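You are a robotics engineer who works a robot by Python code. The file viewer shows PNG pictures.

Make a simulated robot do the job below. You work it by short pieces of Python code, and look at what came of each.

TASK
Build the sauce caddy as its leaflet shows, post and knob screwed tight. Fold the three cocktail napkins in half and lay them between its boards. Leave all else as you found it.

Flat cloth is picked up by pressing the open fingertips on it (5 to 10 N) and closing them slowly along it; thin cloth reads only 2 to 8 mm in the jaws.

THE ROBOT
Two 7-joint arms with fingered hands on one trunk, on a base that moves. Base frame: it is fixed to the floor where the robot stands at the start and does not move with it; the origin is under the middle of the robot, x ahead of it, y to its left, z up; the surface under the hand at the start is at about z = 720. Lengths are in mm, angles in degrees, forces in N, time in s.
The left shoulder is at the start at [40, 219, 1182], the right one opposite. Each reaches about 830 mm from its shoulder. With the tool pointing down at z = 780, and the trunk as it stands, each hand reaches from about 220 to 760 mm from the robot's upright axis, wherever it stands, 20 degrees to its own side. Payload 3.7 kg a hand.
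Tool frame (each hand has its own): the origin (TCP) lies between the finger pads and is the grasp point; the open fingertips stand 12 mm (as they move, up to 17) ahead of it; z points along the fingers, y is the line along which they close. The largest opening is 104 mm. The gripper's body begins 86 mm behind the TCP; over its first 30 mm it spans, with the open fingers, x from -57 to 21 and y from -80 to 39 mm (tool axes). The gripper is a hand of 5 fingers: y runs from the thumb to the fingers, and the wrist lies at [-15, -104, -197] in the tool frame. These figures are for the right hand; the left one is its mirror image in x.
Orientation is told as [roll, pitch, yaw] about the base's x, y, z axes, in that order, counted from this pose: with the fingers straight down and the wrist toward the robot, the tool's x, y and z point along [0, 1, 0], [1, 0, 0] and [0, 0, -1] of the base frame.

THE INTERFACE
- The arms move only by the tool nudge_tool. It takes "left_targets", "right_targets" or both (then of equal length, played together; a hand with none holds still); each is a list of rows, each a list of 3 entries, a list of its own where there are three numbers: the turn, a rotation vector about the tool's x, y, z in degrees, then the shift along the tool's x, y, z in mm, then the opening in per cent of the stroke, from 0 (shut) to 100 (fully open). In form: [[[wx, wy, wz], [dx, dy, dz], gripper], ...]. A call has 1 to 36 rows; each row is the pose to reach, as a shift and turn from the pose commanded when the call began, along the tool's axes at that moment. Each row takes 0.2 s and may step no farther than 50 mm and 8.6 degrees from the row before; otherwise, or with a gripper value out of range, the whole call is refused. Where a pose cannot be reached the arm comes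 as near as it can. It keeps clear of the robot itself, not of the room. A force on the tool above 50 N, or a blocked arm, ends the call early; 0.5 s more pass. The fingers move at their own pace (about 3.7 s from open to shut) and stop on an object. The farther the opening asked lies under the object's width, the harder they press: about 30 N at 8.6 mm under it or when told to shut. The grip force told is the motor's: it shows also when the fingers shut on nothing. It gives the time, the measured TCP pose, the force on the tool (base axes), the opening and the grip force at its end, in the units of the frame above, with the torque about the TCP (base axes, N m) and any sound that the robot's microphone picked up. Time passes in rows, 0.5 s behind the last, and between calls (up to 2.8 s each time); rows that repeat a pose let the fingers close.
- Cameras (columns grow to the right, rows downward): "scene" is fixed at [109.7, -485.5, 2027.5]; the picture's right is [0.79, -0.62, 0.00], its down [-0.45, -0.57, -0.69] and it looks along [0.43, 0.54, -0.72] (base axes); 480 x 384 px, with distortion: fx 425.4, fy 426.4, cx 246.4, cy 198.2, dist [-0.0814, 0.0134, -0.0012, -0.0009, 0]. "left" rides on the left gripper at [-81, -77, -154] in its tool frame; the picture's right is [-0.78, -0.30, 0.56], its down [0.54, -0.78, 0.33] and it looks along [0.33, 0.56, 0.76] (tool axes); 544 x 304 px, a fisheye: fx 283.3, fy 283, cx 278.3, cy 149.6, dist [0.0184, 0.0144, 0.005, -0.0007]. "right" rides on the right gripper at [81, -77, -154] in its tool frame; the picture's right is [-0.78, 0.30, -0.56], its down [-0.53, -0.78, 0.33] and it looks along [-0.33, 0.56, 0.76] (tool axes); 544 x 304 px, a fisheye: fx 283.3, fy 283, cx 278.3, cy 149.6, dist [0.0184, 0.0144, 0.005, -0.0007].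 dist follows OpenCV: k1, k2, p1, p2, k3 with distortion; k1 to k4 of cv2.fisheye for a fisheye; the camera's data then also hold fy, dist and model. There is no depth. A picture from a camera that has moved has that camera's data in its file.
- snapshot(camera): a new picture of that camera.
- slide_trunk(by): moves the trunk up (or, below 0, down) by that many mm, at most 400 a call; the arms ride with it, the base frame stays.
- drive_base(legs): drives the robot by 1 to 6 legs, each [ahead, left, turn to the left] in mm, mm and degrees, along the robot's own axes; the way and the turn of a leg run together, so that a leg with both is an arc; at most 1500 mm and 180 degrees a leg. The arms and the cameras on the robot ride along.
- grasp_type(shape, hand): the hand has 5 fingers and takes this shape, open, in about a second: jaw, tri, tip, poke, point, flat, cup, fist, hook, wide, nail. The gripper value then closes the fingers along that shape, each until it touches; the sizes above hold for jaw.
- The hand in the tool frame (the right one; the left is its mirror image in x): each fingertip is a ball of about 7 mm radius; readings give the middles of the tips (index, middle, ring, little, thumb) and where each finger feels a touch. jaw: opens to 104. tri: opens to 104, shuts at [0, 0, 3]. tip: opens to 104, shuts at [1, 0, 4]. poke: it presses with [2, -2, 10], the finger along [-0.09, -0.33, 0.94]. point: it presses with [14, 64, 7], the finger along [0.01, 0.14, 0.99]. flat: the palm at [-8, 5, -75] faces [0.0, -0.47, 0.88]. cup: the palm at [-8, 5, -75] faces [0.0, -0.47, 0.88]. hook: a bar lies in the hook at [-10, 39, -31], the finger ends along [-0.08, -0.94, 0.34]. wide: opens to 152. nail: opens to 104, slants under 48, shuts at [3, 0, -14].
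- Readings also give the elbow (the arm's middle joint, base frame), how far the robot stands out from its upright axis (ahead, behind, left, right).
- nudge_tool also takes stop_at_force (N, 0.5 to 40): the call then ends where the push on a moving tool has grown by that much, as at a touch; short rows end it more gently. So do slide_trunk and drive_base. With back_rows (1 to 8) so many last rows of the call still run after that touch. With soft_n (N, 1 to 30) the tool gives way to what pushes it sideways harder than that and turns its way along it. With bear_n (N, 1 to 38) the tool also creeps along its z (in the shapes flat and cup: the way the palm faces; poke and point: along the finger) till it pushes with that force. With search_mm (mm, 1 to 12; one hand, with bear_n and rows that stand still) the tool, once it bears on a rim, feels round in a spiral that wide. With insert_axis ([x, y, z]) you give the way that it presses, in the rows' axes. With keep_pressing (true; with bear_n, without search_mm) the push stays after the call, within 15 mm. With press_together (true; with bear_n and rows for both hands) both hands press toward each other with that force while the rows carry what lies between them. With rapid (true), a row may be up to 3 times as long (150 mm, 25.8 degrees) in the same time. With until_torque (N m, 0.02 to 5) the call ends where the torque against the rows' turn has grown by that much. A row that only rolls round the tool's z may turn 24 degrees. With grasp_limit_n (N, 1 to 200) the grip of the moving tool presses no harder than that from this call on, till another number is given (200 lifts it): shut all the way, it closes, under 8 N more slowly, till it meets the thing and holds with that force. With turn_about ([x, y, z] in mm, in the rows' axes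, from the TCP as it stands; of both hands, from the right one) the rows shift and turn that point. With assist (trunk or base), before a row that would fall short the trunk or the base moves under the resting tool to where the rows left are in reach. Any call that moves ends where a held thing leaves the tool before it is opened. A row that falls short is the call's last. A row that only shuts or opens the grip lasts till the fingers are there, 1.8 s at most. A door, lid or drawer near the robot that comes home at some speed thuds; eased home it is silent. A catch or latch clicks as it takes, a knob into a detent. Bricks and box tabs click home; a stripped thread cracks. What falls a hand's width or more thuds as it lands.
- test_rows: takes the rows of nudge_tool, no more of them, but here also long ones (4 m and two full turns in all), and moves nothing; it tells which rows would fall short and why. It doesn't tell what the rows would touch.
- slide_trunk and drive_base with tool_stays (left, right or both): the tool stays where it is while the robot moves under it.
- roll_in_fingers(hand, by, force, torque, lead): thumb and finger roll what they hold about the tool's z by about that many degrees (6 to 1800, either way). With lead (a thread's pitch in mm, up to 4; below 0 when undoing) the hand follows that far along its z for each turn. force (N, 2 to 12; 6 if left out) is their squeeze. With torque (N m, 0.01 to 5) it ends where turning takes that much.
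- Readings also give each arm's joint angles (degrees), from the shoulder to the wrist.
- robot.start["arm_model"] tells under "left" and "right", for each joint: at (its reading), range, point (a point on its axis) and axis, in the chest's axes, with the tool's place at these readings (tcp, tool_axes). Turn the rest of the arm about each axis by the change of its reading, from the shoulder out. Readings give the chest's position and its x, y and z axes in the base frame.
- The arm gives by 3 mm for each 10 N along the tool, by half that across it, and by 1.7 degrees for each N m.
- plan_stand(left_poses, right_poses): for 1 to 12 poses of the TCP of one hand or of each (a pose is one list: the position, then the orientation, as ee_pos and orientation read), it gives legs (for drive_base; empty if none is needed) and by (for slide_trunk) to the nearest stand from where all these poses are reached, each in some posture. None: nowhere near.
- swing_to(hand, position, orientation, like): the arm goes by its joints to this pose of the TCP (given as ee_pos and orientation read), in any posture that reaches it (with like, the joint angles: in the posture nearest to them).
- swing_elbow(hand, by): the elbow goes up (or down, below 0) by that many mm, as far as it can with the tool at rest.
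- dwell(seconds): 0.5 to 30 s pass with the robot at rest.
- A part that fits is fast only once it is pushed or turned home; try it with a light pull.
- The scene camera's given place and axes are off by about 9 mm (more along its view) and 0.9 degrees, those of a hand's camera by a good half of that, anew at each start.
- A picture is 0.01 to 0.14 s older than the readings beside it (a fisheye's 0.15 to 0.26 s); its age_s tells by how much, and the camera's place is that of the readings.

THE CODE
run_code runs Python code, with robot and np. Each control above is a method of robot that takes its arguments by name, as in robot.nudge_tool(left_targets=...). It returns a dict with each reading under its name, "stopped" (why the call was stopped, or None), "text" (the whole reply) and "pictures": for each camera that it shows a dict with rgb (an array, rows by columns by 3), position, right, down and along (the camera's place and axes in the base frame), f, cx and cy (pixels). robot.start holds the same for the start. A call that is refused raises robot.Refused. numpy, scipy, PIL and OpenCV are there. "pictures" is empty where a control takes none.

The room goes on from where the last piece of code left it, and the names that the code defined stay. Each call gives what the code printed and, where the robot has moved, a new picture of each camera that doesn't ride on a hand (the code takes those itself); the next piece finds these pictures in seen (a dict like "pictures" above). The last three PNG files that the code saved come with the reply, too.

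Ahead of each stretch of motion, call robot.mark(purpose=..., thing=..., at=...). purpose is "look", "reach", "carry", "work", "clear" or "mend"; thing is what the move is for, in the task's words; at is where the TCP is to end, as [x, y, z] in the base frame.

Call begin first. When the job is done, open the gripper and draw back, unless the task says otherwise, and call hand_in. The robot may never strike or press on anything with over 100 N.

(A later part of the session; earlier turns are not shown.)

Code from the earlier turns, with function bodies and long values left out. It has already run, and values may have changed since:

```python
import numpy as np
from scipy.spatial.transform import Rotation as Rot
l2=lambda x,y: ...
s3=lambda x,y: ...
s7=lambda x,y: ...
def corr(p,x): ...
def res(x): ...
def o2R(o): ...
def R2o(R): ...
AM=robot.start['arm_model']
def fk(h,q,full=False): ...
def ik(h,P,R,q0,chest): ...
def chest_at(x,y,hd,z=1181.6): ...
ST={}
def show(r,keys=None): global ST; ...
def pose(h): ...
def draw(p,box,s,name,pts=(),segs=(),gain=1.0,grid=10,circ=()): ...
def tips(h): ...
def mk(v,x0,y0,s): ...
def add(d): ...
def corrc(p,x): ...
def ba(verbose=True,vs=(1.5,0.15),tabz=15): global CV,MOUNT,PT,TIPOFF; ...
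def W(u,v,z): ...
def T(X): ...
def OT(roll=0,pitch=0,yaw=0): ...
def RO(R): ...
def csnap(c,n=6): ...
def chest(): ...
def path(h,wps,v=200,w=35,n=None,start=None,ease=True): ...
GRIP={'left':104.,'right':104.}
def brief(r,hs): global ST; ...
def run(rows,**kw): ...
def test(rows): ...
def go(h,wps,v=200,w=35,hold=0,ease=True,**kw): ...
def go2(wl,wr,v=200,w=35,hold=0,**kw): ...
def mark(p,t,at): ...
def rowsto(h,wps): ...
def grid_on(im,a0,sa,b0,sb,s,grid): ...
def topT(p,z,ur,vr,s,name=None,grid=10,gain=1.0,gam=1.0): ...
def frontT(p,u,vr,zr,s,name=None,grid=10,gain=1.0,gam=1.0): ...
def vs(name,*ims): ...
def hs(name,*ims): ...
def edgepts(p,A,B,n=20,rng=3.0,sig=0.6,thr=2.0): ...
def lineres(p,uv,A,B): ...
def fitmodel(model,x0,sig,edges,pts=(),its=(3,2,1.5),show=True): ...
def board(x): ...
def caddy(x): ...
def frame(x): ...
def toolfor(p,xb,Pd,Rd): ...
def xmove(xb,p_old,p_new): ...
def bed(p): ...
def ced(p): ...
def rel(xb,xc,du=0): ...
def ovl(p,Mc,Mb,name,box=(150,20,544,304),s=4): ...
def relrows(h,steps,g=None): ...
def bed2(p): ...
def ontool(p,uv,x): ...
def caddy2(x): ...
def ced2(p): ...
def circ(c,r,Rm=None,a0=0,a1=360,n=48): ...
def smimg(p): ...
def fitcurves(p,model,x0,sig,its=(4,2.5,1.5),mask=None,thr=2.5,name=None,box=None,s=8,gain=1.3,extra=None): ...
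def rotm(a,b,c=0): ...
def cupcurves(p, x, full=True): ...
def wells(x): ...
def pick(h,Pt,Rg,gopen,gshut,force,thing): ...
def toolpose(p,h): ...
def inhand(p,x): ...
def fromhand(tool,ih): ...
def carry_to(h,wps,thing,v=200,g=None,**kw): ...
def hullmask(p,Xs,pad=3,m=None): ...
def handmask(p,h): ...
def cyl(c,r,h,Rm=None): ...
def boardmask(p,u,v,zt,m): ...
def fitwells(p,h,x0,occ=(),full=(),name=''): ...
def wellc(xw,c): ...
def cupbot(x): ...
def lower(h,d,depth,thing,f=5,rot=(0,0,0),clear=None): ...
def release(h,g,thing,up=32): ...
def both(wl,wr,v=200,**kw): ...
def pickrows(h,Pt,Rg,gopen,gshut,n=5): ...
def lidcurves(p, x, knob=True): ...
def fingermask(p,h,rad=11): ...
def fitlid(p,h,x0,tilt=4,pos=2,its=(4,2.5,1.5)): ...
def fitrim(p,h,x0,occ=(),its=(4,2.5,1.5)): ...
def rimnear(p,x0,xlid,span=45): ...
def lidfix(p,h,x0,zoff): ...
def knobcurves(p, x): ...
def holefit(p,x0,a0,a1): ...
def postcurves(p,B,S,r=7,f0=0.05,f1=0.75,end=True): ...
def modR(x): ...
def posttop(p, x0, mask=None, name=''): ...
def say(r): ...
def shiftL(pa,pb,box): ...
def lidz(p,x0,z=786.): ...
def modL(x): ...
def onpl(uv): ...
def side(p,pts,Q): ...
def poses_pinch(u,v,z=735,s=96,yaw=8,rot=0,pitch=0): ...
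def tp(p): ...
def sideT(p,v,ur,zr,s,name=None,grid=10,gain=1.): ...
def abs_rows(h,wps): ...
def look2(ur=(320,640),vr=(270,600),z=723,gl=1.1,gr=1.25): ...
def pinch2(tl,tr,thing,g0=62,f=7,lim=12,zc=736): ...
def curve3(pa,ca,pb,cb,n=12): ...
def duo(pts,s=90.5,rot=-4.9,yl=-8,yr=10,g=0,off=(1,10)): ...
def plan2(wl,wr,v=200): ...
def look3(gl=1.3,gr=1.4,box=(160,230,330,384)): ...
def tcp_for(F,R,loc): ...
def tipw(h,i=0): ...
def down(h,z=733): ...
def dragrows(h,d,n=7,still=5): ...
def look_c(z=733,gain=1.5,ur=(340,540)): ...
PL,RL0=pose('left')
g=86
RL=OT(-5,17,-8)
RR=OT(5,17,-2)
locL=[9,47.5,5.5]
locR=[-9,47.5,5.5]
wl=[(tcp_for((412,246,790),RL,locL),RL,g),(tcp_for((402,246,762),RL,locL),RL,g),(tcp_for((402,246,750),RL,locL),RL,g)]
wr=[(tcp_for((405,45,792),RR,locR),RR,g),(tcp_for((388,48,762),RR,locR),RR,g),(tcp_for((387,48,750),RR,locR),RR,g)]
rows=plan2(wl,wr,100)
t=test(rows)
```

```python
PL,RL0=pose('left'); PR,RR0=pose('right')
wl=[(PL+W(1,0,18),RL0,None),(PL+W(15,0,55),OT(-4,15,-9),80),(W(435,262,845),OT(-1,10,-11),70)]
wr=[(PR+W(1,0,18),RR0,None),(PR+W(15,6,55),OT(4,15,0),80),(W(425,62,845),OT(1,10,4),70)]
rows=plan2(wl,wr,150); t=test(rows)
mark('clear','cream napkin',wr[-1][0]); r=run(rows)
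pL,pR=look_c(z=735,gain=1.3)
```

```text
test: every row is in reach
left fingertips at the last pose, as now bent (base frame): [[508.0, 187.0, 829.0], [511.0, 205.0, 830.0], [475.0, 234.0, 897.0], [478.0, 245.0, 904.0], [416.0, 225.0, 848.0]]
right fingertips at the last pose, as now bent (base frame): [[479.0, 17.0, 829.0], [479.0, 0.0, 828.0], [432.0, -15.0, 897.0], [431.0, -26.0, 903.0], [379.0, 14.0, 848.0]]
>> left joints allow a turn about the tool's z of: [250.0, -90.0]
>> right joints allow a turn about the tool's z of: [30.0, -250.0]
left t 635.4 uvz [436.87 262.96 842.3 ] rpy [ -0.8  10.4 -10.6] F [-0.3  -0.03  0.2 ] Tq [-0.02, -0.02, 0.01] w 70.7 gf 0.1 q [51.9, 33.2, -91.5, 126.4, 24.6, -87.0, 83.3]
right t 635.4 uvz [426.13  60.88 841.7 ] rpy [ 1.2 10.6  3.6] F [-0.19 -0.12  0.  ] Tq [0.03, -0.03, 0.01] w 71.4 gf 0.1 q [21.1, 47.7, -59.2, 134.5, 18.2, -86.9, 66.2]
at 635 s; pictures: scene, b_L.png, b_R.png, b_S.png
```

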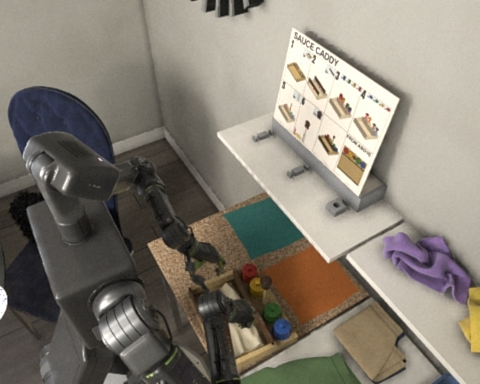

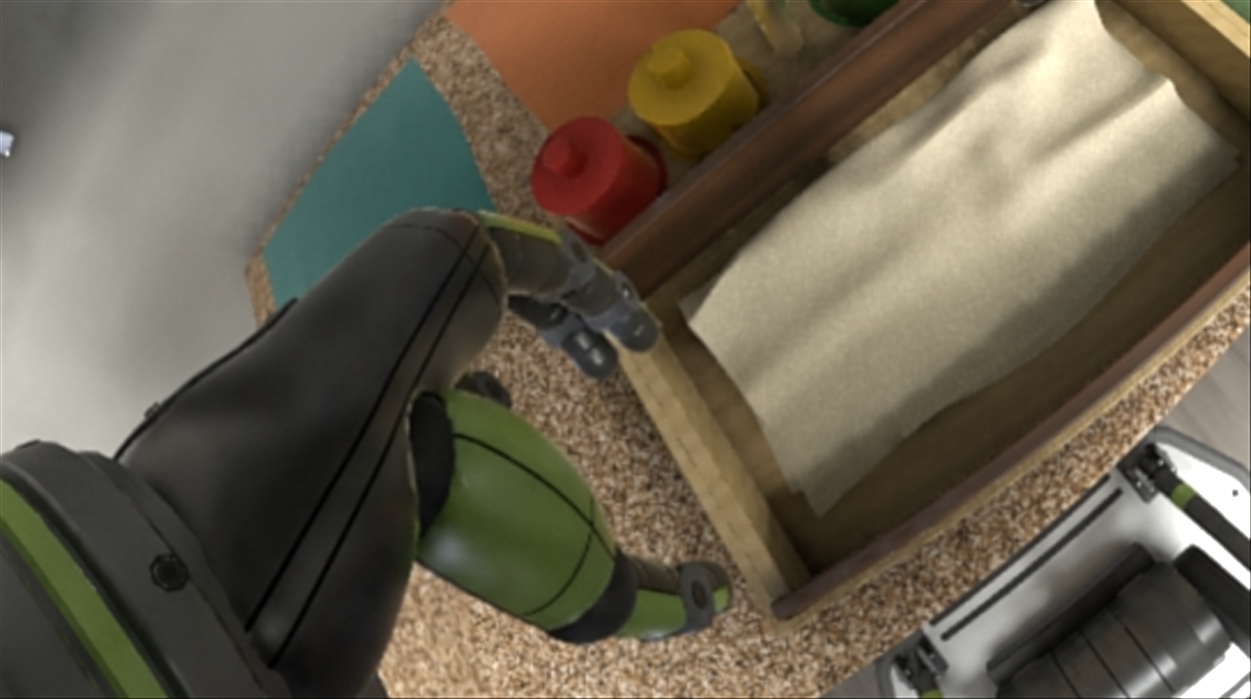

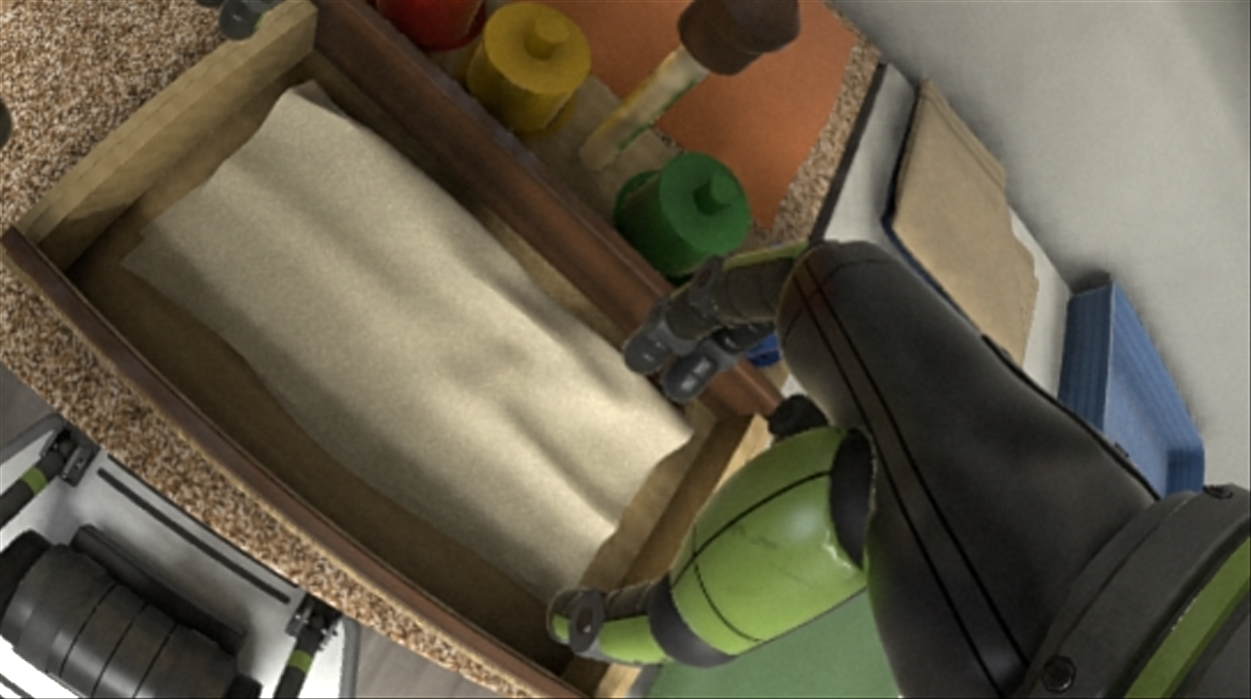

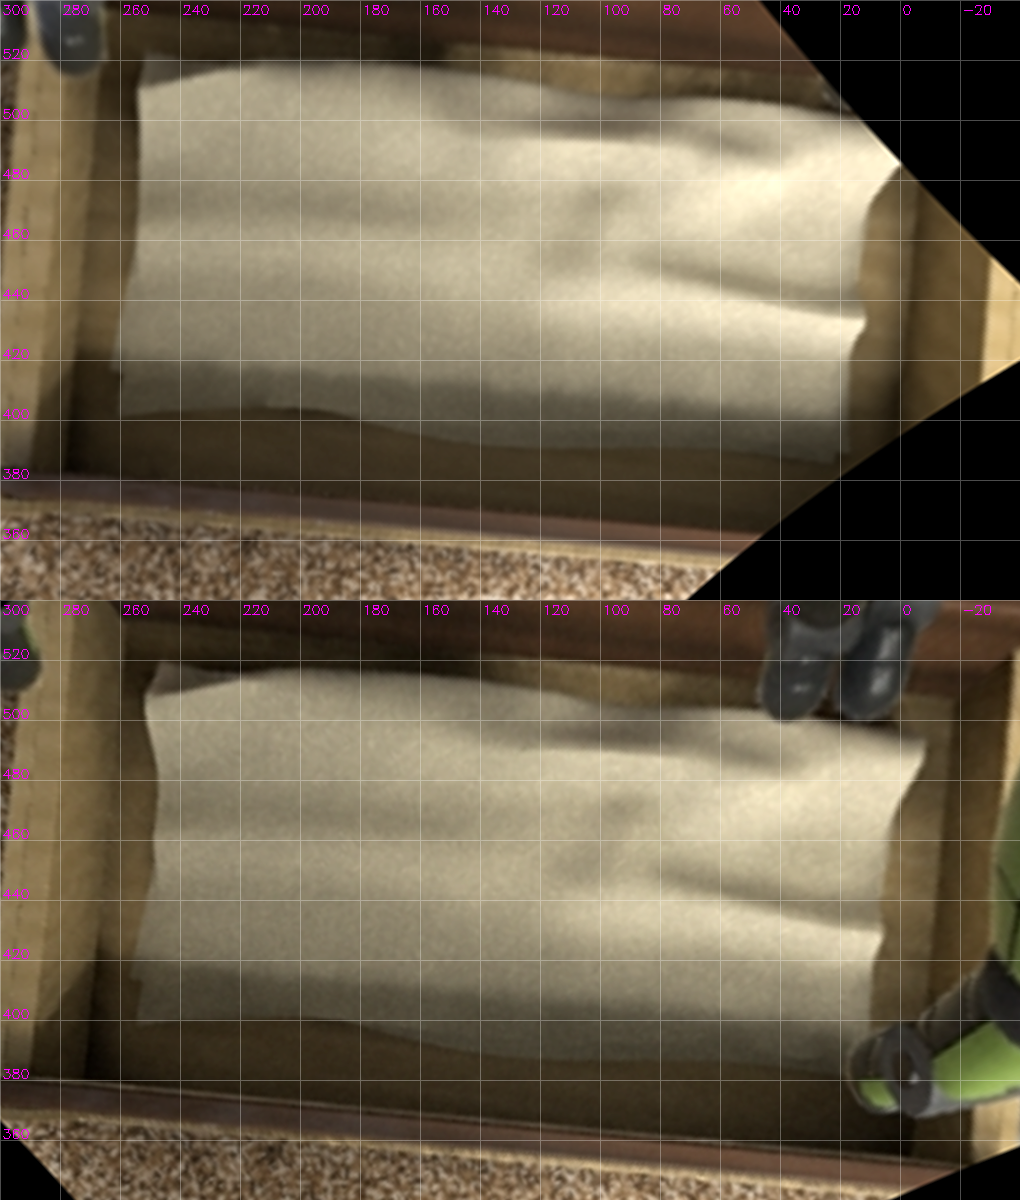

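```python
cp,cR=chest(); print(T(cp))
KN=W(574,112,875)
def segd(a,b,p):
    t=np.clip((p-a)@(b-a)/((b-a)@(b-a)),0,1); return np.linalg.norm(a+t*(b-a)-p)
for name,(u,v,rot) in {'teal':(769,421,-3),'orange':(768,121,0)}.items():
    for dz in (0,-100,-150,-210,-260):
        ps=poses_pinch(u,v,z=730,s=96,yaw=9,rot=rot,pitch=1)
        for h in ('left','right'):
            q,e,pts=ik(h,ps[h][0],ps[h][1],np.array(ST[h+'_joint angles'],float),(cp+[0,0,dz],cR))
            print(name,dz,h,'err',round(e,1),'q',q.round(0),'elbow',T(pts[3]).round(0),'wrist',T(pts[5]).round(0),'knob dist',round(segd(pts[3],pts[5],KN)))
print(AM['left']['range'],AM['right']['range'])
```

```text
[ 118.29  208.78 1233.2 ]
teal 0 left err 5.1 q [ 57.  14. -44.   8.  75. -30. -40.] elbow [ 424.  491. 1076.] wrist [672. 550. 930.] knob dist 429
teal 0 right err 49.2 q [ 57. -20. -90.  13.  34. -29.  58.] elbow [ 402.  117. 1076.] wrist [617. 261. 937.] knob dist 149
teal -100 left err 0.0 q [ 59.  33. -64.  47.  67. -42.  -2.] elbow [395. 587. 999.] wrist [678. 552. 929.] knob dist 455
teal -100 right err 16.3 q [ 67. -20. -90.  18.  46. -43.  51.] elbow [ 426.  117. 1021.] wrist [649. 285. 928.] knob dist 138
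teal -150 left err 0.0 q [ 62.  37. -65.  55.  66. -48.   3.] elbow [393. 606. 970.] wrist [678. 553. 929.] knob dist 456
teal -150 right err 5.6 q [ 73. -20. -90.  21.  51. -49.  49.] elbow [436. 117. 997.] wrist [659. 294. 928.] knob dist 130
teal -210 left err 0.0 q [ 67.  40. -64.  61.  66. -55.   6.] elbow [392. 619. 932.] wrist [678. 553. 929.] knob dist 456
teal -210 right err 0.0 q [ 71. -20. -57.  27.  24. -62.  42.] elbow [438. 114. 940.] wrist [665. 300. 929.] knob dist 107
teal -260 left err 0.0 q [ 71.  41. -62.  64.  67. -61.   7.] elbow [395. 624. 901.] wrist [678. 553. 929.] knob dist 456
teal -260 right err 0.0 q [ 75. -19. -55.  33.  25. -69.  41.] elbow [445. 106. 906.] wrist [665. 300. 929.] knob dist 90
orange 0 left err 11.2 q [ 58. -13. -77.   8.  46. -26.  29.] elbow [ 417.  336. 1076.] wrist [658. 252. 931.] knob dist 173
orange 0 right err 0.0 q [ 50.  13. -54.  33.  42. -34.  11.] elbow [ 406.  -64. 1042.] wrist [671.  -6. 929.] knob dist 156
orange -100 left err 0.0 q [ 65.   2. -81.  43.  42. -48.  44.] elbow [ 445.  421. 1002.] wrist [671. 248. 929.] knob dist 175
orange -100 right err 0.0 q [ 52.  23. -54.  58.  39. -52.  21.] elbow [ 401. -118.  959.] wrist [671.  -6. 929.] knob dist 157
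orange -150 left err 0.0 q [ 69.   6. -79.  52.  43. -55.  45.] elbow [453. 440. 971.] wrist [671. 248. 929.] knob dist 175
orange -150 right err 0.0 q [ 55.  25. -52.  65.  39. -60.  22.] elbow [ 405. -130.  923.] wrist [671.  -6. 929.] knob dist 157
orange -210 left err 0.0 q [ 73.   8. -76.  58.  45. -63.  45.] elbow [460. 452. 935.] wrist [671. 248. 929.] knob dist 175
orange -210 right err 0.0 q [ 58.  26. -49.  71.  41. -68.  23.] elbow [ 413. -138.  882.] wrist [671.  -6. 929.] knob dist 156
orange -260 left err 0.0 q [ 77.   8. -74.  61.  47. -68.  44.] elbow [465. 456. 907.] wrist [671. 248. 929.] knob dist 175
orange -260 right err 0.0 q [ 62.  27. -47.  73.  43. -74.  22.] elbow [ 421. -139.  851.] wrist [671.  -6. 929.] knob dist 156
[[-66.0, 170.0], [-23.0, 147.0], [-147.0, 147.0], [2.0, 144.0], [-164.0, 164.0], [-115.0, 115.0], [-172.0, 172.0]] [[-66.0, 170.0], [-23.0, 147.0], [-147.0, 147.0], [2.0, 144.0], [-164.0, 164.0], [-115.0, 115.0], [-172.0, 172.0]]
at 635 s; pictures: none, as the robot has not moved
```

```python
for du,dv in ((35,53),(60,53),(80,53),(80,20)):
  for dz in (-60,-100,-140,-180):
    ps=poses_pinch(769,421,z=730,s=96,yaw=9,rot=-3,pitch=1)
    h='right'
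    q,e,pts=ik(h,ps[h][0],ps[h][1],np.array(ST[h+'_joint angles'],float),(cp+W(du,dv,dz),cR))
    print(du,dv,dz,h,'err',round(e,1),'q',q.round(0),'elbow',T(pts[3]).round(0),'wrist',T(pts[5]).round(0),'knob dist',round(segd(pts[3],pts[5],KN)))
print({k:v for k,v in ST.items() if not k.startswith(('left','right'))})
pS=csnap('scene',10); draw(pS,(0,60,330,384),3.2,'b_S.png',grid=0,gain=1.4)
```

```text
35 53 -60 right err 0.0 q [ 54. -10. -63.  37.  17. -52.  49.] elbow [448. 115. 998.] wrist [665. 300. 929.] knob dist 129
35 53 -100 right err 0.0 q [ 55.  -7. -62.  47.  18. -60.  48.] elbow [455.  97. 962.] wrist [665. 300. 929.] knob dist 105
35 53 -140 right err 0.0 q [ 57.  -5. -61.  54.  20. -67.  48.] elbow [463.  87. 931.] wrist [665. 300. 929.] knob dist 84
35 53 -180 right err 0.0 q [ 60.  -4. -60.  58.  22. -72.  48.] elbow [470.  81. 904.] wrist [665. 300. 929.] knob dist 68
60 53 -60 right err 0.0 q [ 50.  -5. -65.  49.  14. -58.  52.] elbow [465.  91. 979.] wrist [665. 300. 929.] knob dist 108
60 53 -100 right err 0.0 q [ 52.  -3. -63.  57.  16. -65.  52.] elbow [472.  79. 947.] wrist [665. 300. 929.] knob dist 86
60 53 -140 right err 0.0 q [ 54.  -2. -62.  63.  18. -71.  51.] elbow [481.  72. 917.] wrist [665. 300. 929.] knob dist 66
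60 53 -180 right err 0.0 q [ 57.  -1. -61.  67.  20. -77.  51.] elbow [489.  68. 890.] wrist [665. 300. 929.] knob dist 49
80 53 -60 right err 0.0 q [ 48.  -3. -65.  57.  13. -62.  55.] elbow [478.  77. 968.] wrist [665. 300. 929.] knob dist 95
80 53 -100 right err 0.0 q [ 50.  -1. -64.  64.  15. -69.  54.] elbow [486.  67. 936.] wrist [665. 300. 929.] knob dist 73
80 53 -140 right err 0.0 q [ 52.  -0. -63.  69.  17. -75.  53.] elbow [495.  62. 907.] wrist [665. 300. 929.] knob dist 52
80 53 -180 right err 0.0 q [ 55.   0. -61.  73.  19. -80.  53.] elbow [504.  59. 881.] wrist [665. 300. 929.] knob dist 34
80 20 -60 right err 0.0 q [ 49.  -9. -66.  49.  12. -60.  56.] elbow [479.  78. 978.] wrist [665. 300. 929.] knob dist 101
80 20 -100 right err 0.0 q [ 51.  -7. -65.  57.  13. -67.  55.] elbow [487.  67. 945.] wrist [665. 300. 929.] knob dist 77
80 20 -140 right err 0.0 q [ 54.  -6. -64.  63.  16. -73.  54.] elbow [496.  60. 915.] wrist [665. 300. 929.] knob dist 56
80 20 -180 right err 0.0 q [ 57.  -5. -62.  67.  18. -79.  54.] elbow [505.  57. 888.] wrist [665. 300. 929.] knob dist 37
{'stopped': None, 'time_s': 635.4, 'trunk travel left (down, up)': [-471.0, 1.0], 'robot x, y, heading': [137.3, 191.5, -6.5], 'stands out': [400.0, 290.0, 440.0, 520.0], 'chest position': [141.5, 193.8, 1233.2], 'chest axes': [[0.9938, -0.1112, -0.0015], [0.1112, 0.9938, 0.0005], [0.0014, -0.0006, 1.0]], 'stopped in row 9 (left hand)': "the force on the tool changed by as much as was asked; the commanded pose now lies on the row's line, as far along as the tool got", 'stopped in row 11 (left hand)': "the force on the tool changed by as much as was asked; the commanded pose now lies on the row's line, as far along as the tool got", 'stopped in row 10 (left hand)': 'the held thing left the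 tool; the commanded pose is now the measured one', 'stopped in row 5 (right hand)': "the force on the tool changed by as much as was asked; the commanded pose now lies on the row's line, as far along as the tool got", 'stopped in row 8 (right hand)': "the force on the tool changed by as much as was asked; the commanded pose now lies on the row's line, as far along as the tool got", 'stopped in row 6 (left hand)': "the force on the tool changed by as much as was asked; the commanded pose now lies on the row's line, as far along as the tool got", 'stopped in row 7 (left hand)': "the force on the tool changed by as much as was asked; the commanded pose now lies on the row's line, as far along as the tool got", 'stopped in row 8 (left hand)': "the force on the tool changed by as much as was asked; the commanded pose now lies on the row's line, as far along as the tool got", 'stopped in row 6 (right hand)': "the force on the tool changed by as much as was asked; the commanded pose now lies on the row's line, as far along as the tool got", 'stopped in row 7 (right hand)': "the force on the tool changed by as much as was asked; the commanded pose now lies on the row's line, as far along as the tool got", 'stopped in row 10 (right hand)': "the force on the tool changed by as much as was asked; the commanded pose now lies on the row's line, as far along as the tool got", 'fingers rolled': 717.0, 'strokes': 28, 'stopped in row 11 (right hand)': 'the held thing left the tool; the commanded pose is now the measured one', 'stopped in row 12 (right hand)': 'the held thing left the tool; the commanded pose is now the measured one'}
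at 635 s; pictures: b_S.png
```

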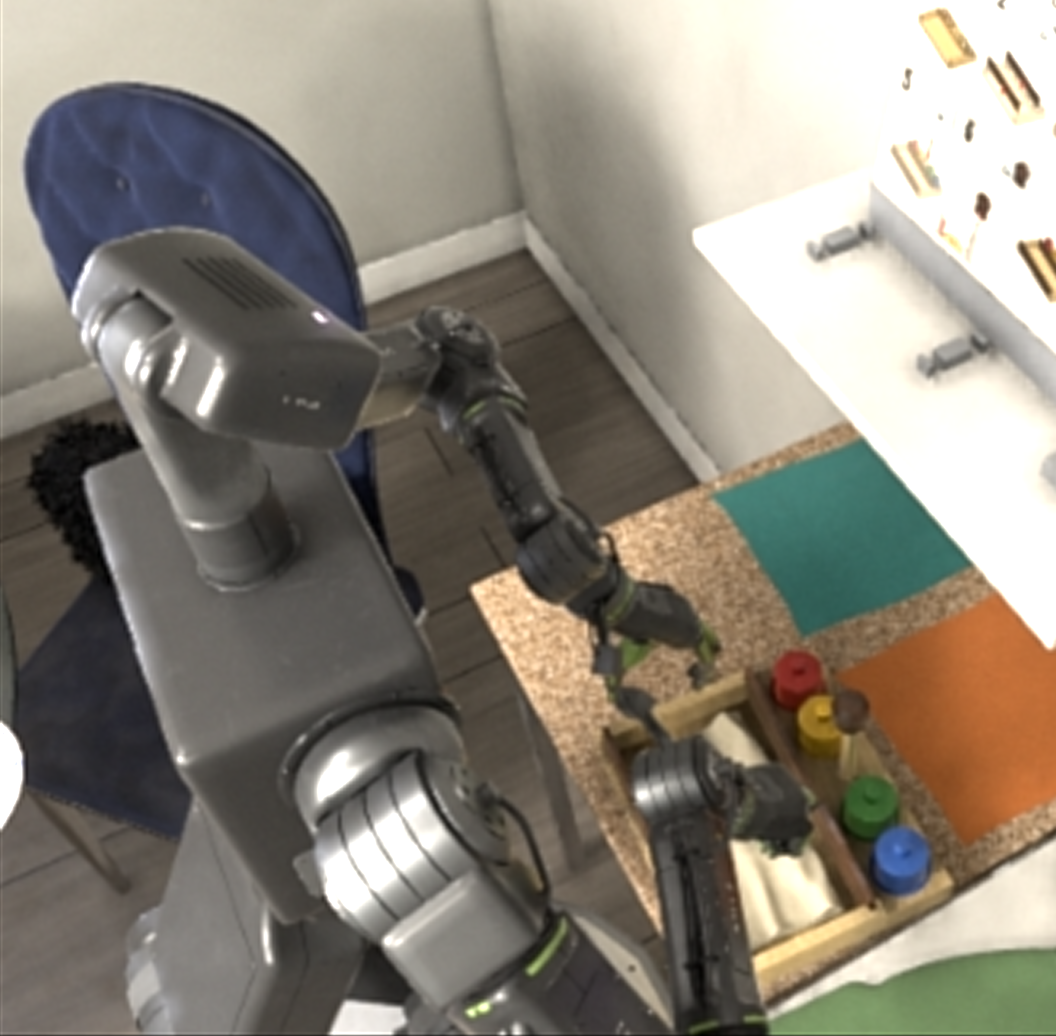

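```python
mark('reach','teal napkin',W(769,325,778))
r=robot.drive_base(legs=[[35,53,0]]); brief(r,['left','right']); print(ST['robot x, y, heading'])
wl,wr=duo([(470,320,868,7),(510,415,885,3)],s=96,rot=-3,yl=-9,yr=9,g=62)
rows=plan2(wl,wr,220); t=test(rows)
if 'every row' in t['text']:
    r=run(rows)
    r=robot.slide_trunk(by=-65); brief(r,['left','right']); print(T(ST['left_elbow']),T(ST['right_elbow']),ST['chest position'])
    wl,wr=duo([(620,418,815,1),(720,419,795,1),(767,419,775,1)],s=96,rot=-3,yl=-9,yr=9,g=62)
    rows=plan2(wl,wr,200); t=test(rows)
```

```text
left t 637.0 uvz [472.4 317.8 842.1] rpy [ -0.9  10.4 -10.5] F [-0.13  0.29  0.4 ] Tq [-0.04, 0.01, 0.01] w 70.7 gf 0.0 q [51.9, 33.2, -91.4, 126.4, 24.6, -87.0, 83.3]
right t 637.0 uvz [461.36 115.69 841.6 ] rpy [ 1.1 10.6  3.6] F [-0.09 -0.11  0.2 ] Tq [0.02, 0.0, 0.01] w 71.4 gf 0.0 q [21.1, 47.7, -59.2, 134.5, 18.2, -86.9, 66.2]
[180.7, 242.1, -6.3]
test: every row is in reach
left fingertips at the last pose, as now bent (base frame): [[608.0, 435.0, 880.0], [614.0, 452.0, 879.0], [576.0, 482.0, 942.0], [579.0, 493.0, 948.0], [531.0, 470.0, 885.0]]
right fingertips at the last pose, as now bent (base frame): [[580.0, 265.0, 879.0], [579.0, 248.0, 879.0], [533.0, 232.0, 940.0], [532.0, 221.0, 947.0], [495.0, 258.0, 884.0]]
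>> left joints allow a turn about the tool's z of: [220.0, -110.0]
>> right joints allow a turn about the tool's z of: [10.0, -250.0]
left t 639.5 uvz [514.96 519.03 884.6 ] rpy [ -0.7   3.  -12.2] F [-0.11  0.09  0.5 ] Tq [-0.01, 0.01, 0.0] w 62.7 gf 0.0 q [56.7, 75.9, -88.4, 131.9, 31.8, -52.7, 62.3]
right t 639.5 uvz [504.26 318.27 885.3 ] rpy [0.4 3.2 5.9] F [ 0.16 -0.49  0.  ] Tq [0.09, 0.02, 0.04] w 63.7 gf 0.1 q [34.3, 7.5, -70.1, 115.2, 4.4, -105.0, 67.2]
left t 640.9 uvz [515.16 519.05 821.5 ] rpy [ -0.6   3.  -12.2] F [0.  0.  0.5] Tq [0.0, 0.04, 0.0] w 62.7 gf 0.0 q [57.3, 75.9, -88.8, 132.0, 32.0, -52.7, 62.3]
right t 640.9 uvz [504.69 318.02 821.6 ] rpy [0.4 3.1 5.9] F [ 0.23 -0.28  0.1 ] Tq [0.07, 0.03, 0.02] w 63.7 gf 0.2 q [34.7, 7.6, -70.1, 115.2, 4.8, -104.9, 67.3]
[ 270.54  785.2  1118.1 ] [378.15  21.4  913.  ] [181.5, 245.5, 1169.4]
test: every row is in reach
left fingertips at the last pose, as now bent (base frame): [[862.0, 413.0, 771.0], [868.0, 430.0, 771.0], [831.0, 459.0, 831.0], [833.0, 470.0, 837.0], [792.0, 446.0, 773.0]]
right fingertips at the last pose, as now bent (base frame): [[832.0, 241.0, 770.0], [832.0, 224.0, 770.0], [788.0, 208.0, 830.0], [787.0, 196.0, 836.0], [755.0, 234.0, 772.0]]
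at 641 s; pictures: scene
```

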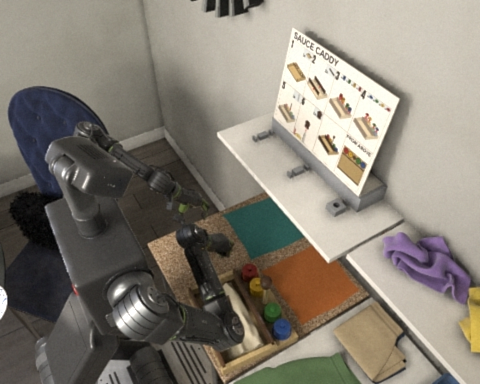

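```python
def armcheck(h,rows,ch=None):
    P0,R0=pose(h); q=np.array(ST[h+'_joint angles'],float); out=[]
    for w,d,g in rows:
        q,e,pts=ik(h,P0+R0@np.array(d),R0@Rot.from_rotvec(np.radians(w)).as_matrix(),q,ch or chest())
        out.append((round(segd(pts[3],pts[5],KN)),round(segd(pts[5],P0+R0@np.array(d),KN)),T(pts[3]).round(0).tolist(),T(pts[5]).round(0).tolist(),round(q[3]),round(e,1)))
    return out
oc=armcheck('right',rows['right'])
for o in oc: print(o)
if min(o[0] for o in oc)>105:
    r=run(rows); print(T(ST['right_elbow']))
    r=robot.dwell(seconds=0.5)
    pL,pR=look2((610,930),(260,590),gl=1.4,gr=1.5)
```

```text
(192, 214, [384.0, 23.0, 918.0], [429.0, 293.0, 1023.0], 112, np.float64(0.0))
(177, 206, [395.0, 24.0, 927.0], [461.0, 294.0, 1020.0], 107, np.float64(0.0))
(164, 201, [405.0, 28.0, 935.0], [494.0, 295.0, 1016.0], 100, np.float64(0.0))
(151, 201, [416.0, 34.0, 945.0], [529.0, 296.0, 1013.0], 93, np.float64(0.0))
(141, 204, [426.0, 43.0, 956.0], [563.0, 297.0, 1007.0], 85, np.float64(0.0))
(134, 210, [436.0, 54.0, 967.0], [598.0, 297.0, 999.0], 75, np.float64(0.0))
(131, 218, [445.0, 71.0, 980.0], [631.0, 297.0, 989.0], 64, np.float64(0.0))
(132, 224, [450.0, 86.0, 990.0], [654.0, 297.0, 979.0], 55, np.float64(0.0))
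(133, 226, [452.0, 94.0, 995.0], [663.0, 297.0, 974.0], 50, np.float64(0.0))
>> left joints allow a turn about the tool's z of: [10.0, -100.0]
>> right joints allow a turn about the tool's z of: [30.0, -60.0]
left t 643.2 uvz [773.22 525.55 774.8 ] rpy [  0.    0.8 -11.8] F [-0.05 -0.41  0.1 ] Tq [0.04, 0.01, 0.03] w 62.7 gf 0.0 q [66.8, 41.1, -87.5, 68.7, 61.2, -38.0, 27.2]
right t 643.2 uvz [762.48 323.38 774.3 ] rpy [0.1 0.8 5.9] F [ 0.03 -0.3   0.2 ] Tq [0.05, 0.02, 0.02] w 63.7 gf 0.0 q [56.4, -3.9, -65.7, 51.8, 20.7, -62.1, 51.1]
[ 458.28   84.03 1002.1 ]
at 644 s; pictures: scene, b_L.png, b_R.png, b_S.png
```

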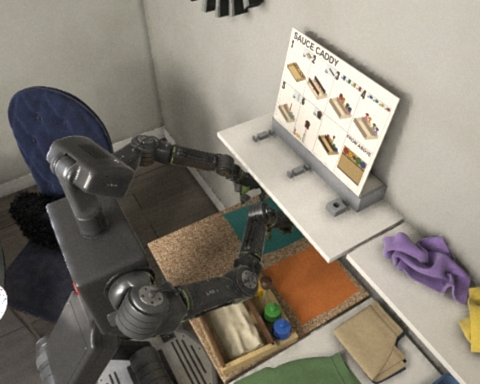

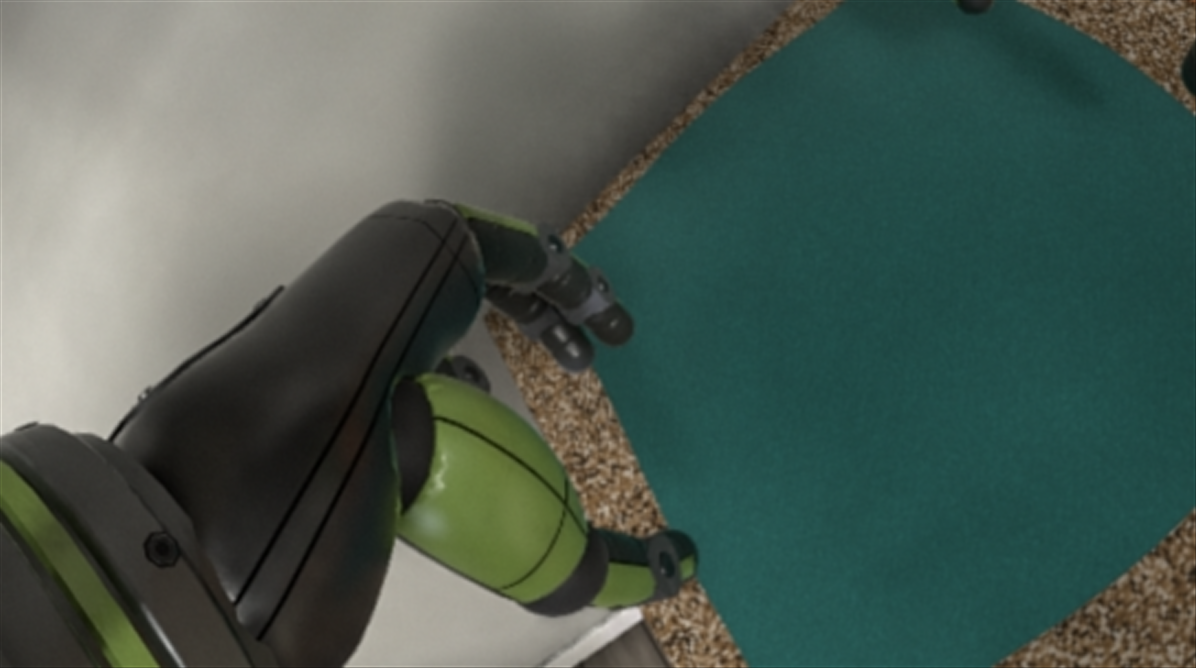

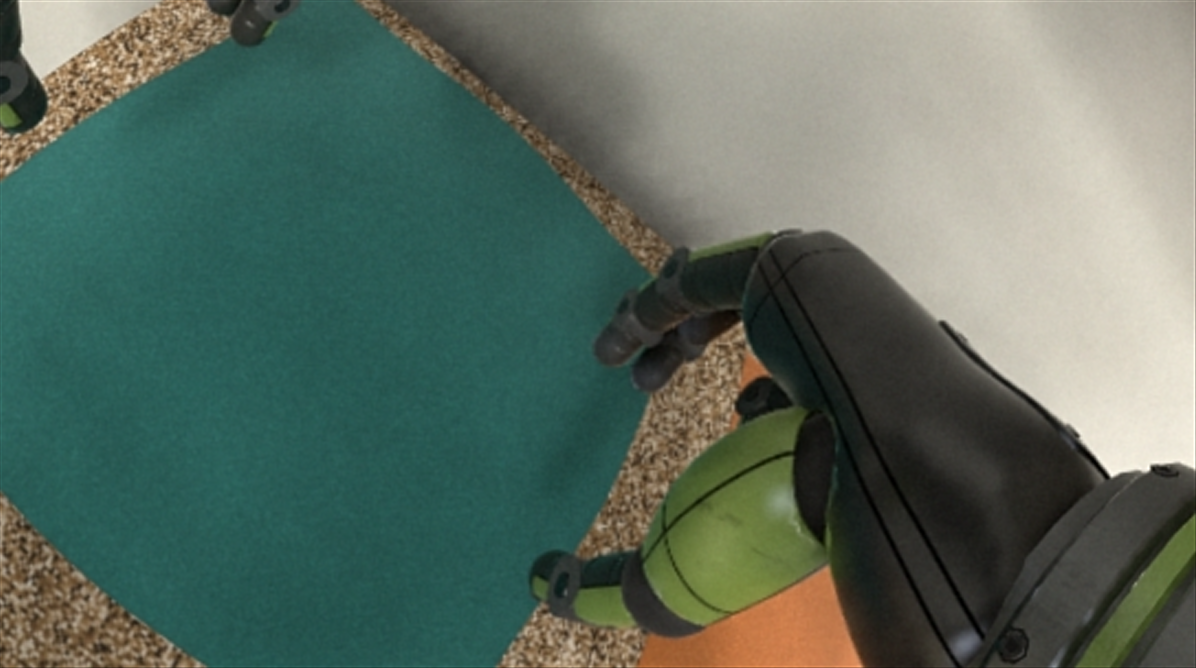

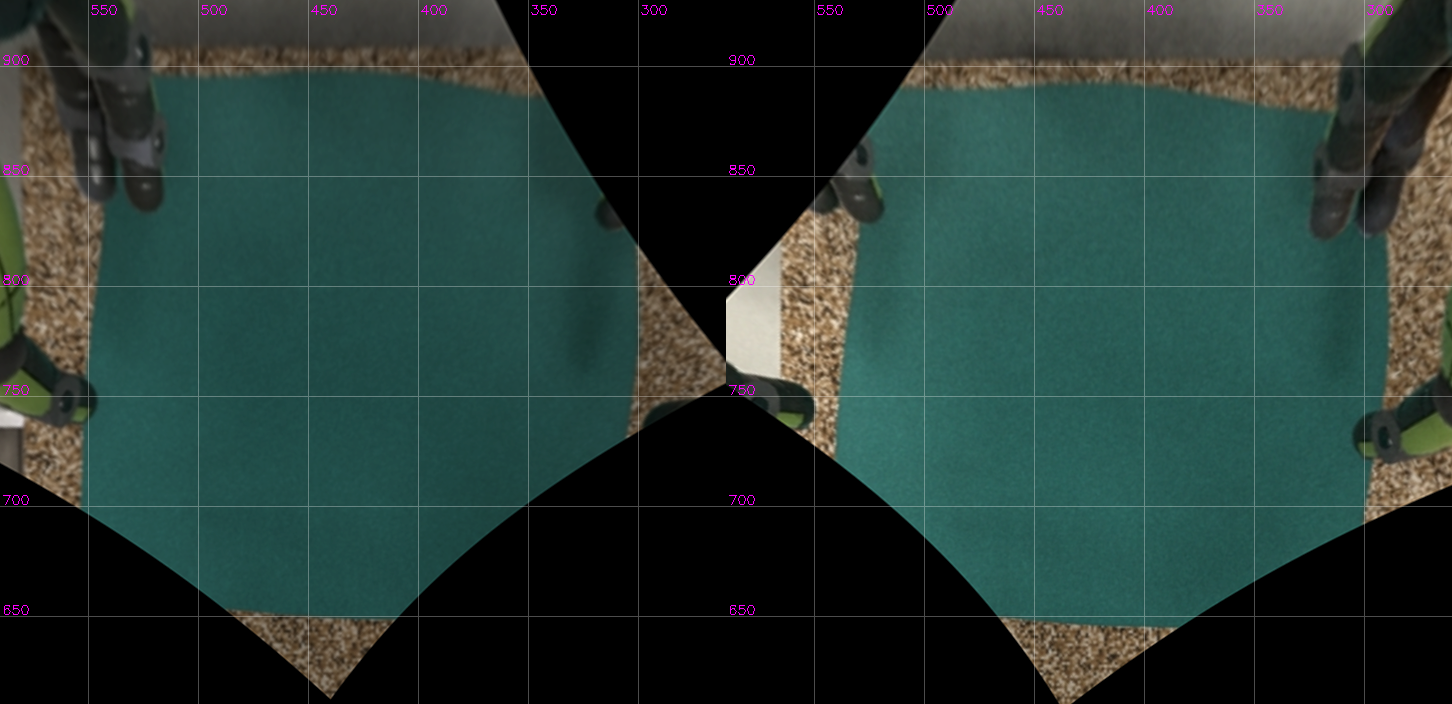

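```python
print(ST['left_fingertips'],ST['right_fingertips'])
t0L,t0R=pL,pR
r=pinch2((777,520,OT(0,1,-12)),(761,320,OT(0,1,4)),'teal napkin',g0=62,f=7,lim=12)
print(T(ST['right_elbow']))
pL,pR=look2((610,930),(260,590),gl=1.6,gr=1.7)
```

```text
[[-8.5, 38.5, 3.2], [9.0, 38.4, 4.6], [24.8, -6.6, -55.7], [36.4, -7.7, -61.6], [0.0, -39.9, 3.5]] [[7.9, 37.8, 4.1], [-9.2, 39.2, 4.6], [-25.1, -7.1, -54.6], [-36.4, -8.5, -60.9], [0.2, -39.5, 3.1]]
>> left joints allow a turn about the tool's z of: [0.0, -90.0]
>> right joints allow a turn about the tool's z of: [30.0, -40.0]
left t 645.7 uvz [776.9  520.75 737.1 ] rpy [ -0.1   1.  -12.1] F [ 0.01 -0.1   0.4 ] Tq [0.0, 0.02, 0.01] w 62.7 gf 0.0 q [63.6, 37.0, -87.9, 61.5, 62.2, -33.6, 24.5]
right t 645.7 uvz [760.49 320.63 736.1 ] rpy [-0.1  0.9  4.1] F [ 0.03 -0.3   0.1 ] Tq [0.06, 0.02, 0.03] w 63.7 gf 0.0 q [58.3, -4.7, -77.2, 45.1, 25.8, -55.3, 58.6]
>> left_mean force: [1.2, 0.17, 5.73]
>> right_mean force: [1.48, -1.05, 5.41]
>> left joints allow a turn about the tool's z of: [0.0, -90.0]
>> right joints allow a turn about the tool's z of: [20.0, -40.0]
>> stopped in row 8 (right hand): the held thing left the tool; the commanded pose is now the measured one
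left t 649.8 uvz [779.62 519.85 731.4 ] rpy [ -0.4   0.2 -12. ] F [ 0.11 -0.09  2.2 ] Tq [-0.04, -0.05, 0.03] w 32.3 gf 0.0 q [62.8, 36.2, -87.4, 59.8, 62.2, -32.0, 23.8]
right t 649.8 uvz [763.95 321.13 729.3 ] rpy [0.2 0.2 4.1] F [0.98 0.21 2.  ] Tq [0.0, 0.01, 0.01] w 30.7 gf 0.1 q [57.8, -5.7, -77.1, 42.5, 25.0, -53.0, 58.6]
[[-9.2, 29.5, 4.1], [8.2, 33.6, 4.2], [24.8, -6.6, -55.7], [36.4, -7.7, -61.6], [-0.2, -14.2, 3.0]] [[8.8, 29.7, 4.0], [-8.7, 24.6, 3.5], [-25.1, -7.1, -54.6], [-36.2, -8.6, -62.0], [0.1, -15.4, 2.4]]
[ 459.19   95.31 1006.1 ]
at 650 s; pictures: scene, b_L.png, b_R.png, b_S.png
```

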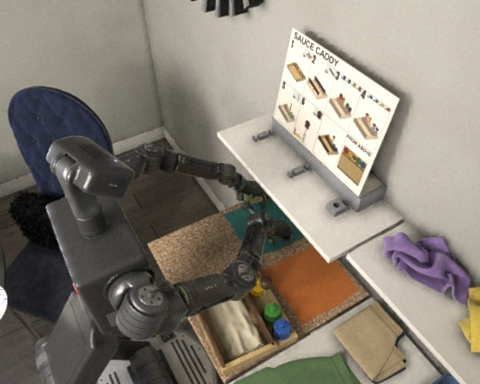

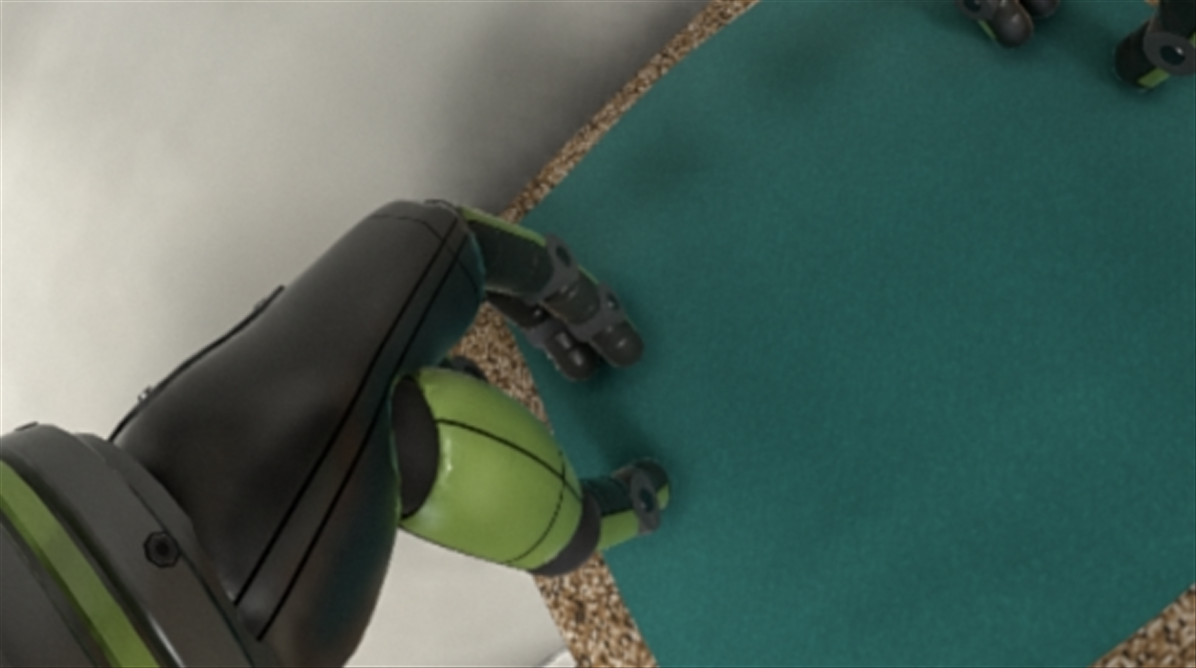

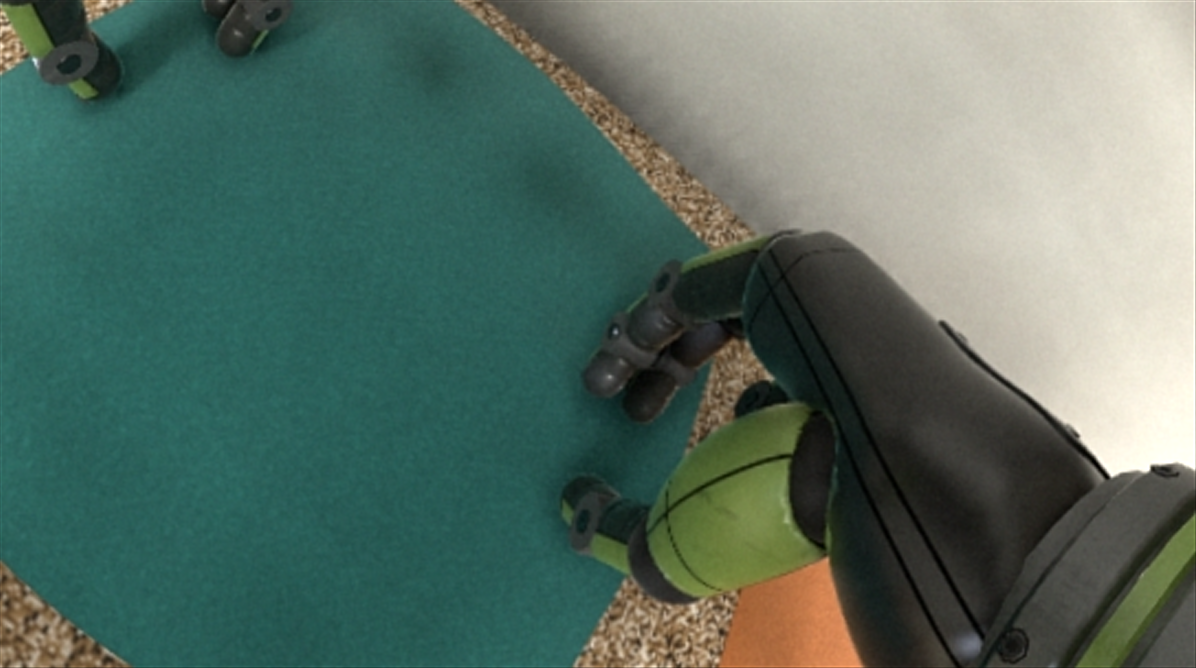

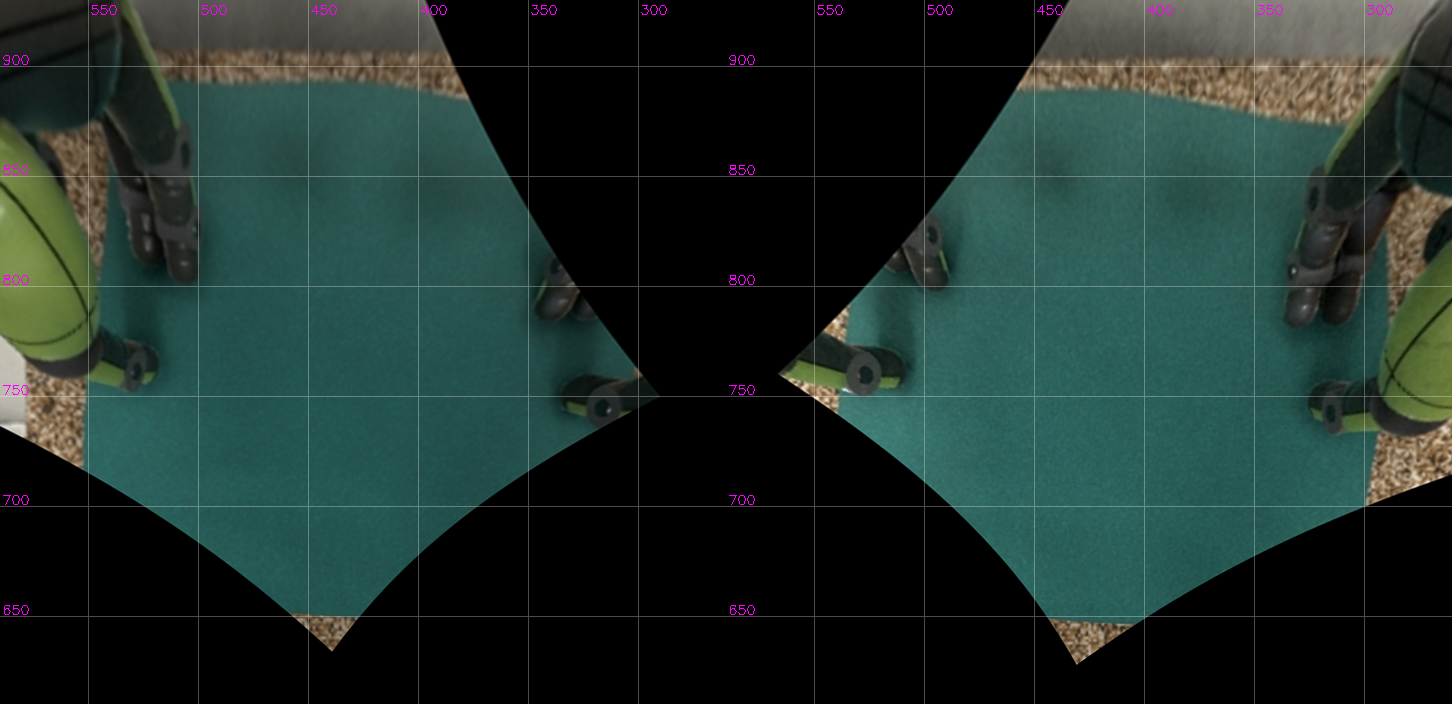

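```python
g=74
mark('mend','teal napkin',W(760,320,730))
PL,_=pose('left'); PR,_=pose('right')
RLp=OT(0,-0.5,-12); RRp=OT(0,-0.5,4)
wl=[(PL+W(0,0,7),None,36),(W(775,520,740),RLp,g-6),(W(775,520,737),RLp,g)]
wr=[(PR+W(0,0,8),None,35),(W(758,320,739),RRp,g-6),(W(758,320,736),RRp,g)]
r=run(plan2(wl,wr,60))
Z0={h:(np.array(ST[h+'_ft_force']),np.array(ST[h+'_ft_torque'])) for h in ('left','right')}
print(ST['left_fingertips'],ST['right_fingertips'])
def share():
    for h in ('left','right'):
        P,R=pose(h); F=R.T@(np.array(ST[h+'_ft_force'])-Z0[h][0]); M=R.T@(np.array(ST[h+'_ft_torque'])-Z0[h][1])
        print(h,'Ftool',F.round(2),'Mtool',M.round(3),'cop y',round(1000*M[0]/F[2],1),'cop x',round(-1000*M[1]/F[2],1),[ST[h+'_fingertips'][i] for i in (0,1,4)],ST.get(h+'_touch'))
rows=[[[0,0,0],[0,0,0],g/104*100]]*7
r=run({'left':rows,'right':rows},bear_n=8,keep_pressing=True); share()
```

```text
>> left joints allow a turn about the tool's z of: [0.0, -90.0]
>> right joints allow a turn about the tool's z of: [30.0, -40.0]
left t 656.1 uvz [774.32 520.35 736.4 ] rpy [  0.3  -0.4 -12.1] F [-0.16 -0.32  0.5 ] Tq [0.04, 0.02, 0.03] w 75.2 gf 0.0 q [62.7, 38.0, -87.2, 63.7, 58.3, -32.9, 27.6]
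right t 656.1 uvz [756.99 319.52 735.4 ] rpy [ 0.2 -0.3  4. ] F [ 0.22 -0.18  0.2 ] Tq [0.04, 0.05, 0.02] w 75.2 gf 0.0 q [59.8, -2.8, -83.0, 48.4, 27.5, -54.6, 63.8]
[[-9.1, 44.0, 4.1], [8.4, 44.2, 4.4], [25.0, -7.0, -54.8], [36.4, -7.7, -61.6], [-0.2, -45.1, 2.7]] [[9.2, 44.1, 3.7], [-8.0, 44.2, 4.2], [-24.8, -6.4, -56.1], [-36.2, -8.6, -62.0], [-0.5, -44.0, 2.6]]
>> left_mean force: [-0.91, -0.12, 5.23]
>> right_mean force: [0.53, -0.85, 5.44]
>> left joints allow a turn about the tool's z of: [0.0, -90.0]
>> right joints allow a turn about the tool's z of: [30.0, -30.0]
left t 658.0 uvz [775.74 519.4  730.  ] rpy [  0.3  -0.8 -12.1] F [-2.4  -0.18  7.8 ] Tq [0.0, -0.11, -0.02] w 73.6 gf 0.0 q [61.9, 36.9, -87.1, 61.5, 58.7, -31.5, 26.5]
right t 658.0 uvz [757.64 320.   729.  ] rpy [ 0.2 -0.5  4.1] F [ 0.94 -1.2   7.4 ] Tq [-0.02, 0.13, 0.0] w 74.6 gf 0.0 q [59.3, -4.1, -83.0, 45.4, 27.2, -52.9, 63.2]
left Ftool [-0.29 -2.11 -7.33] Mtool [-0.14  0.    0.05] cop y 18.6 cop x 0.4 [[-9.1, 44.0, 4.1], [8.7, 42.6, 4.6], [-0.3, -45.7, 3.8]] [None, [13.0, 49.4, 12.7], None, None, None]
right Ftool [-1.05  0.71 -7.2 ] Mtool [ 0.08 -0.06  0.02] cop y -10.7 cop x -8.8 [[9.2, 44.1, 3.7], [-8.7, 44.1, 4.0], [-0.5, -44.0, 2.6]] [None, [-9.9, 4.4, -24.8], None, None, None]
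at 658 s; pictures: scene
```

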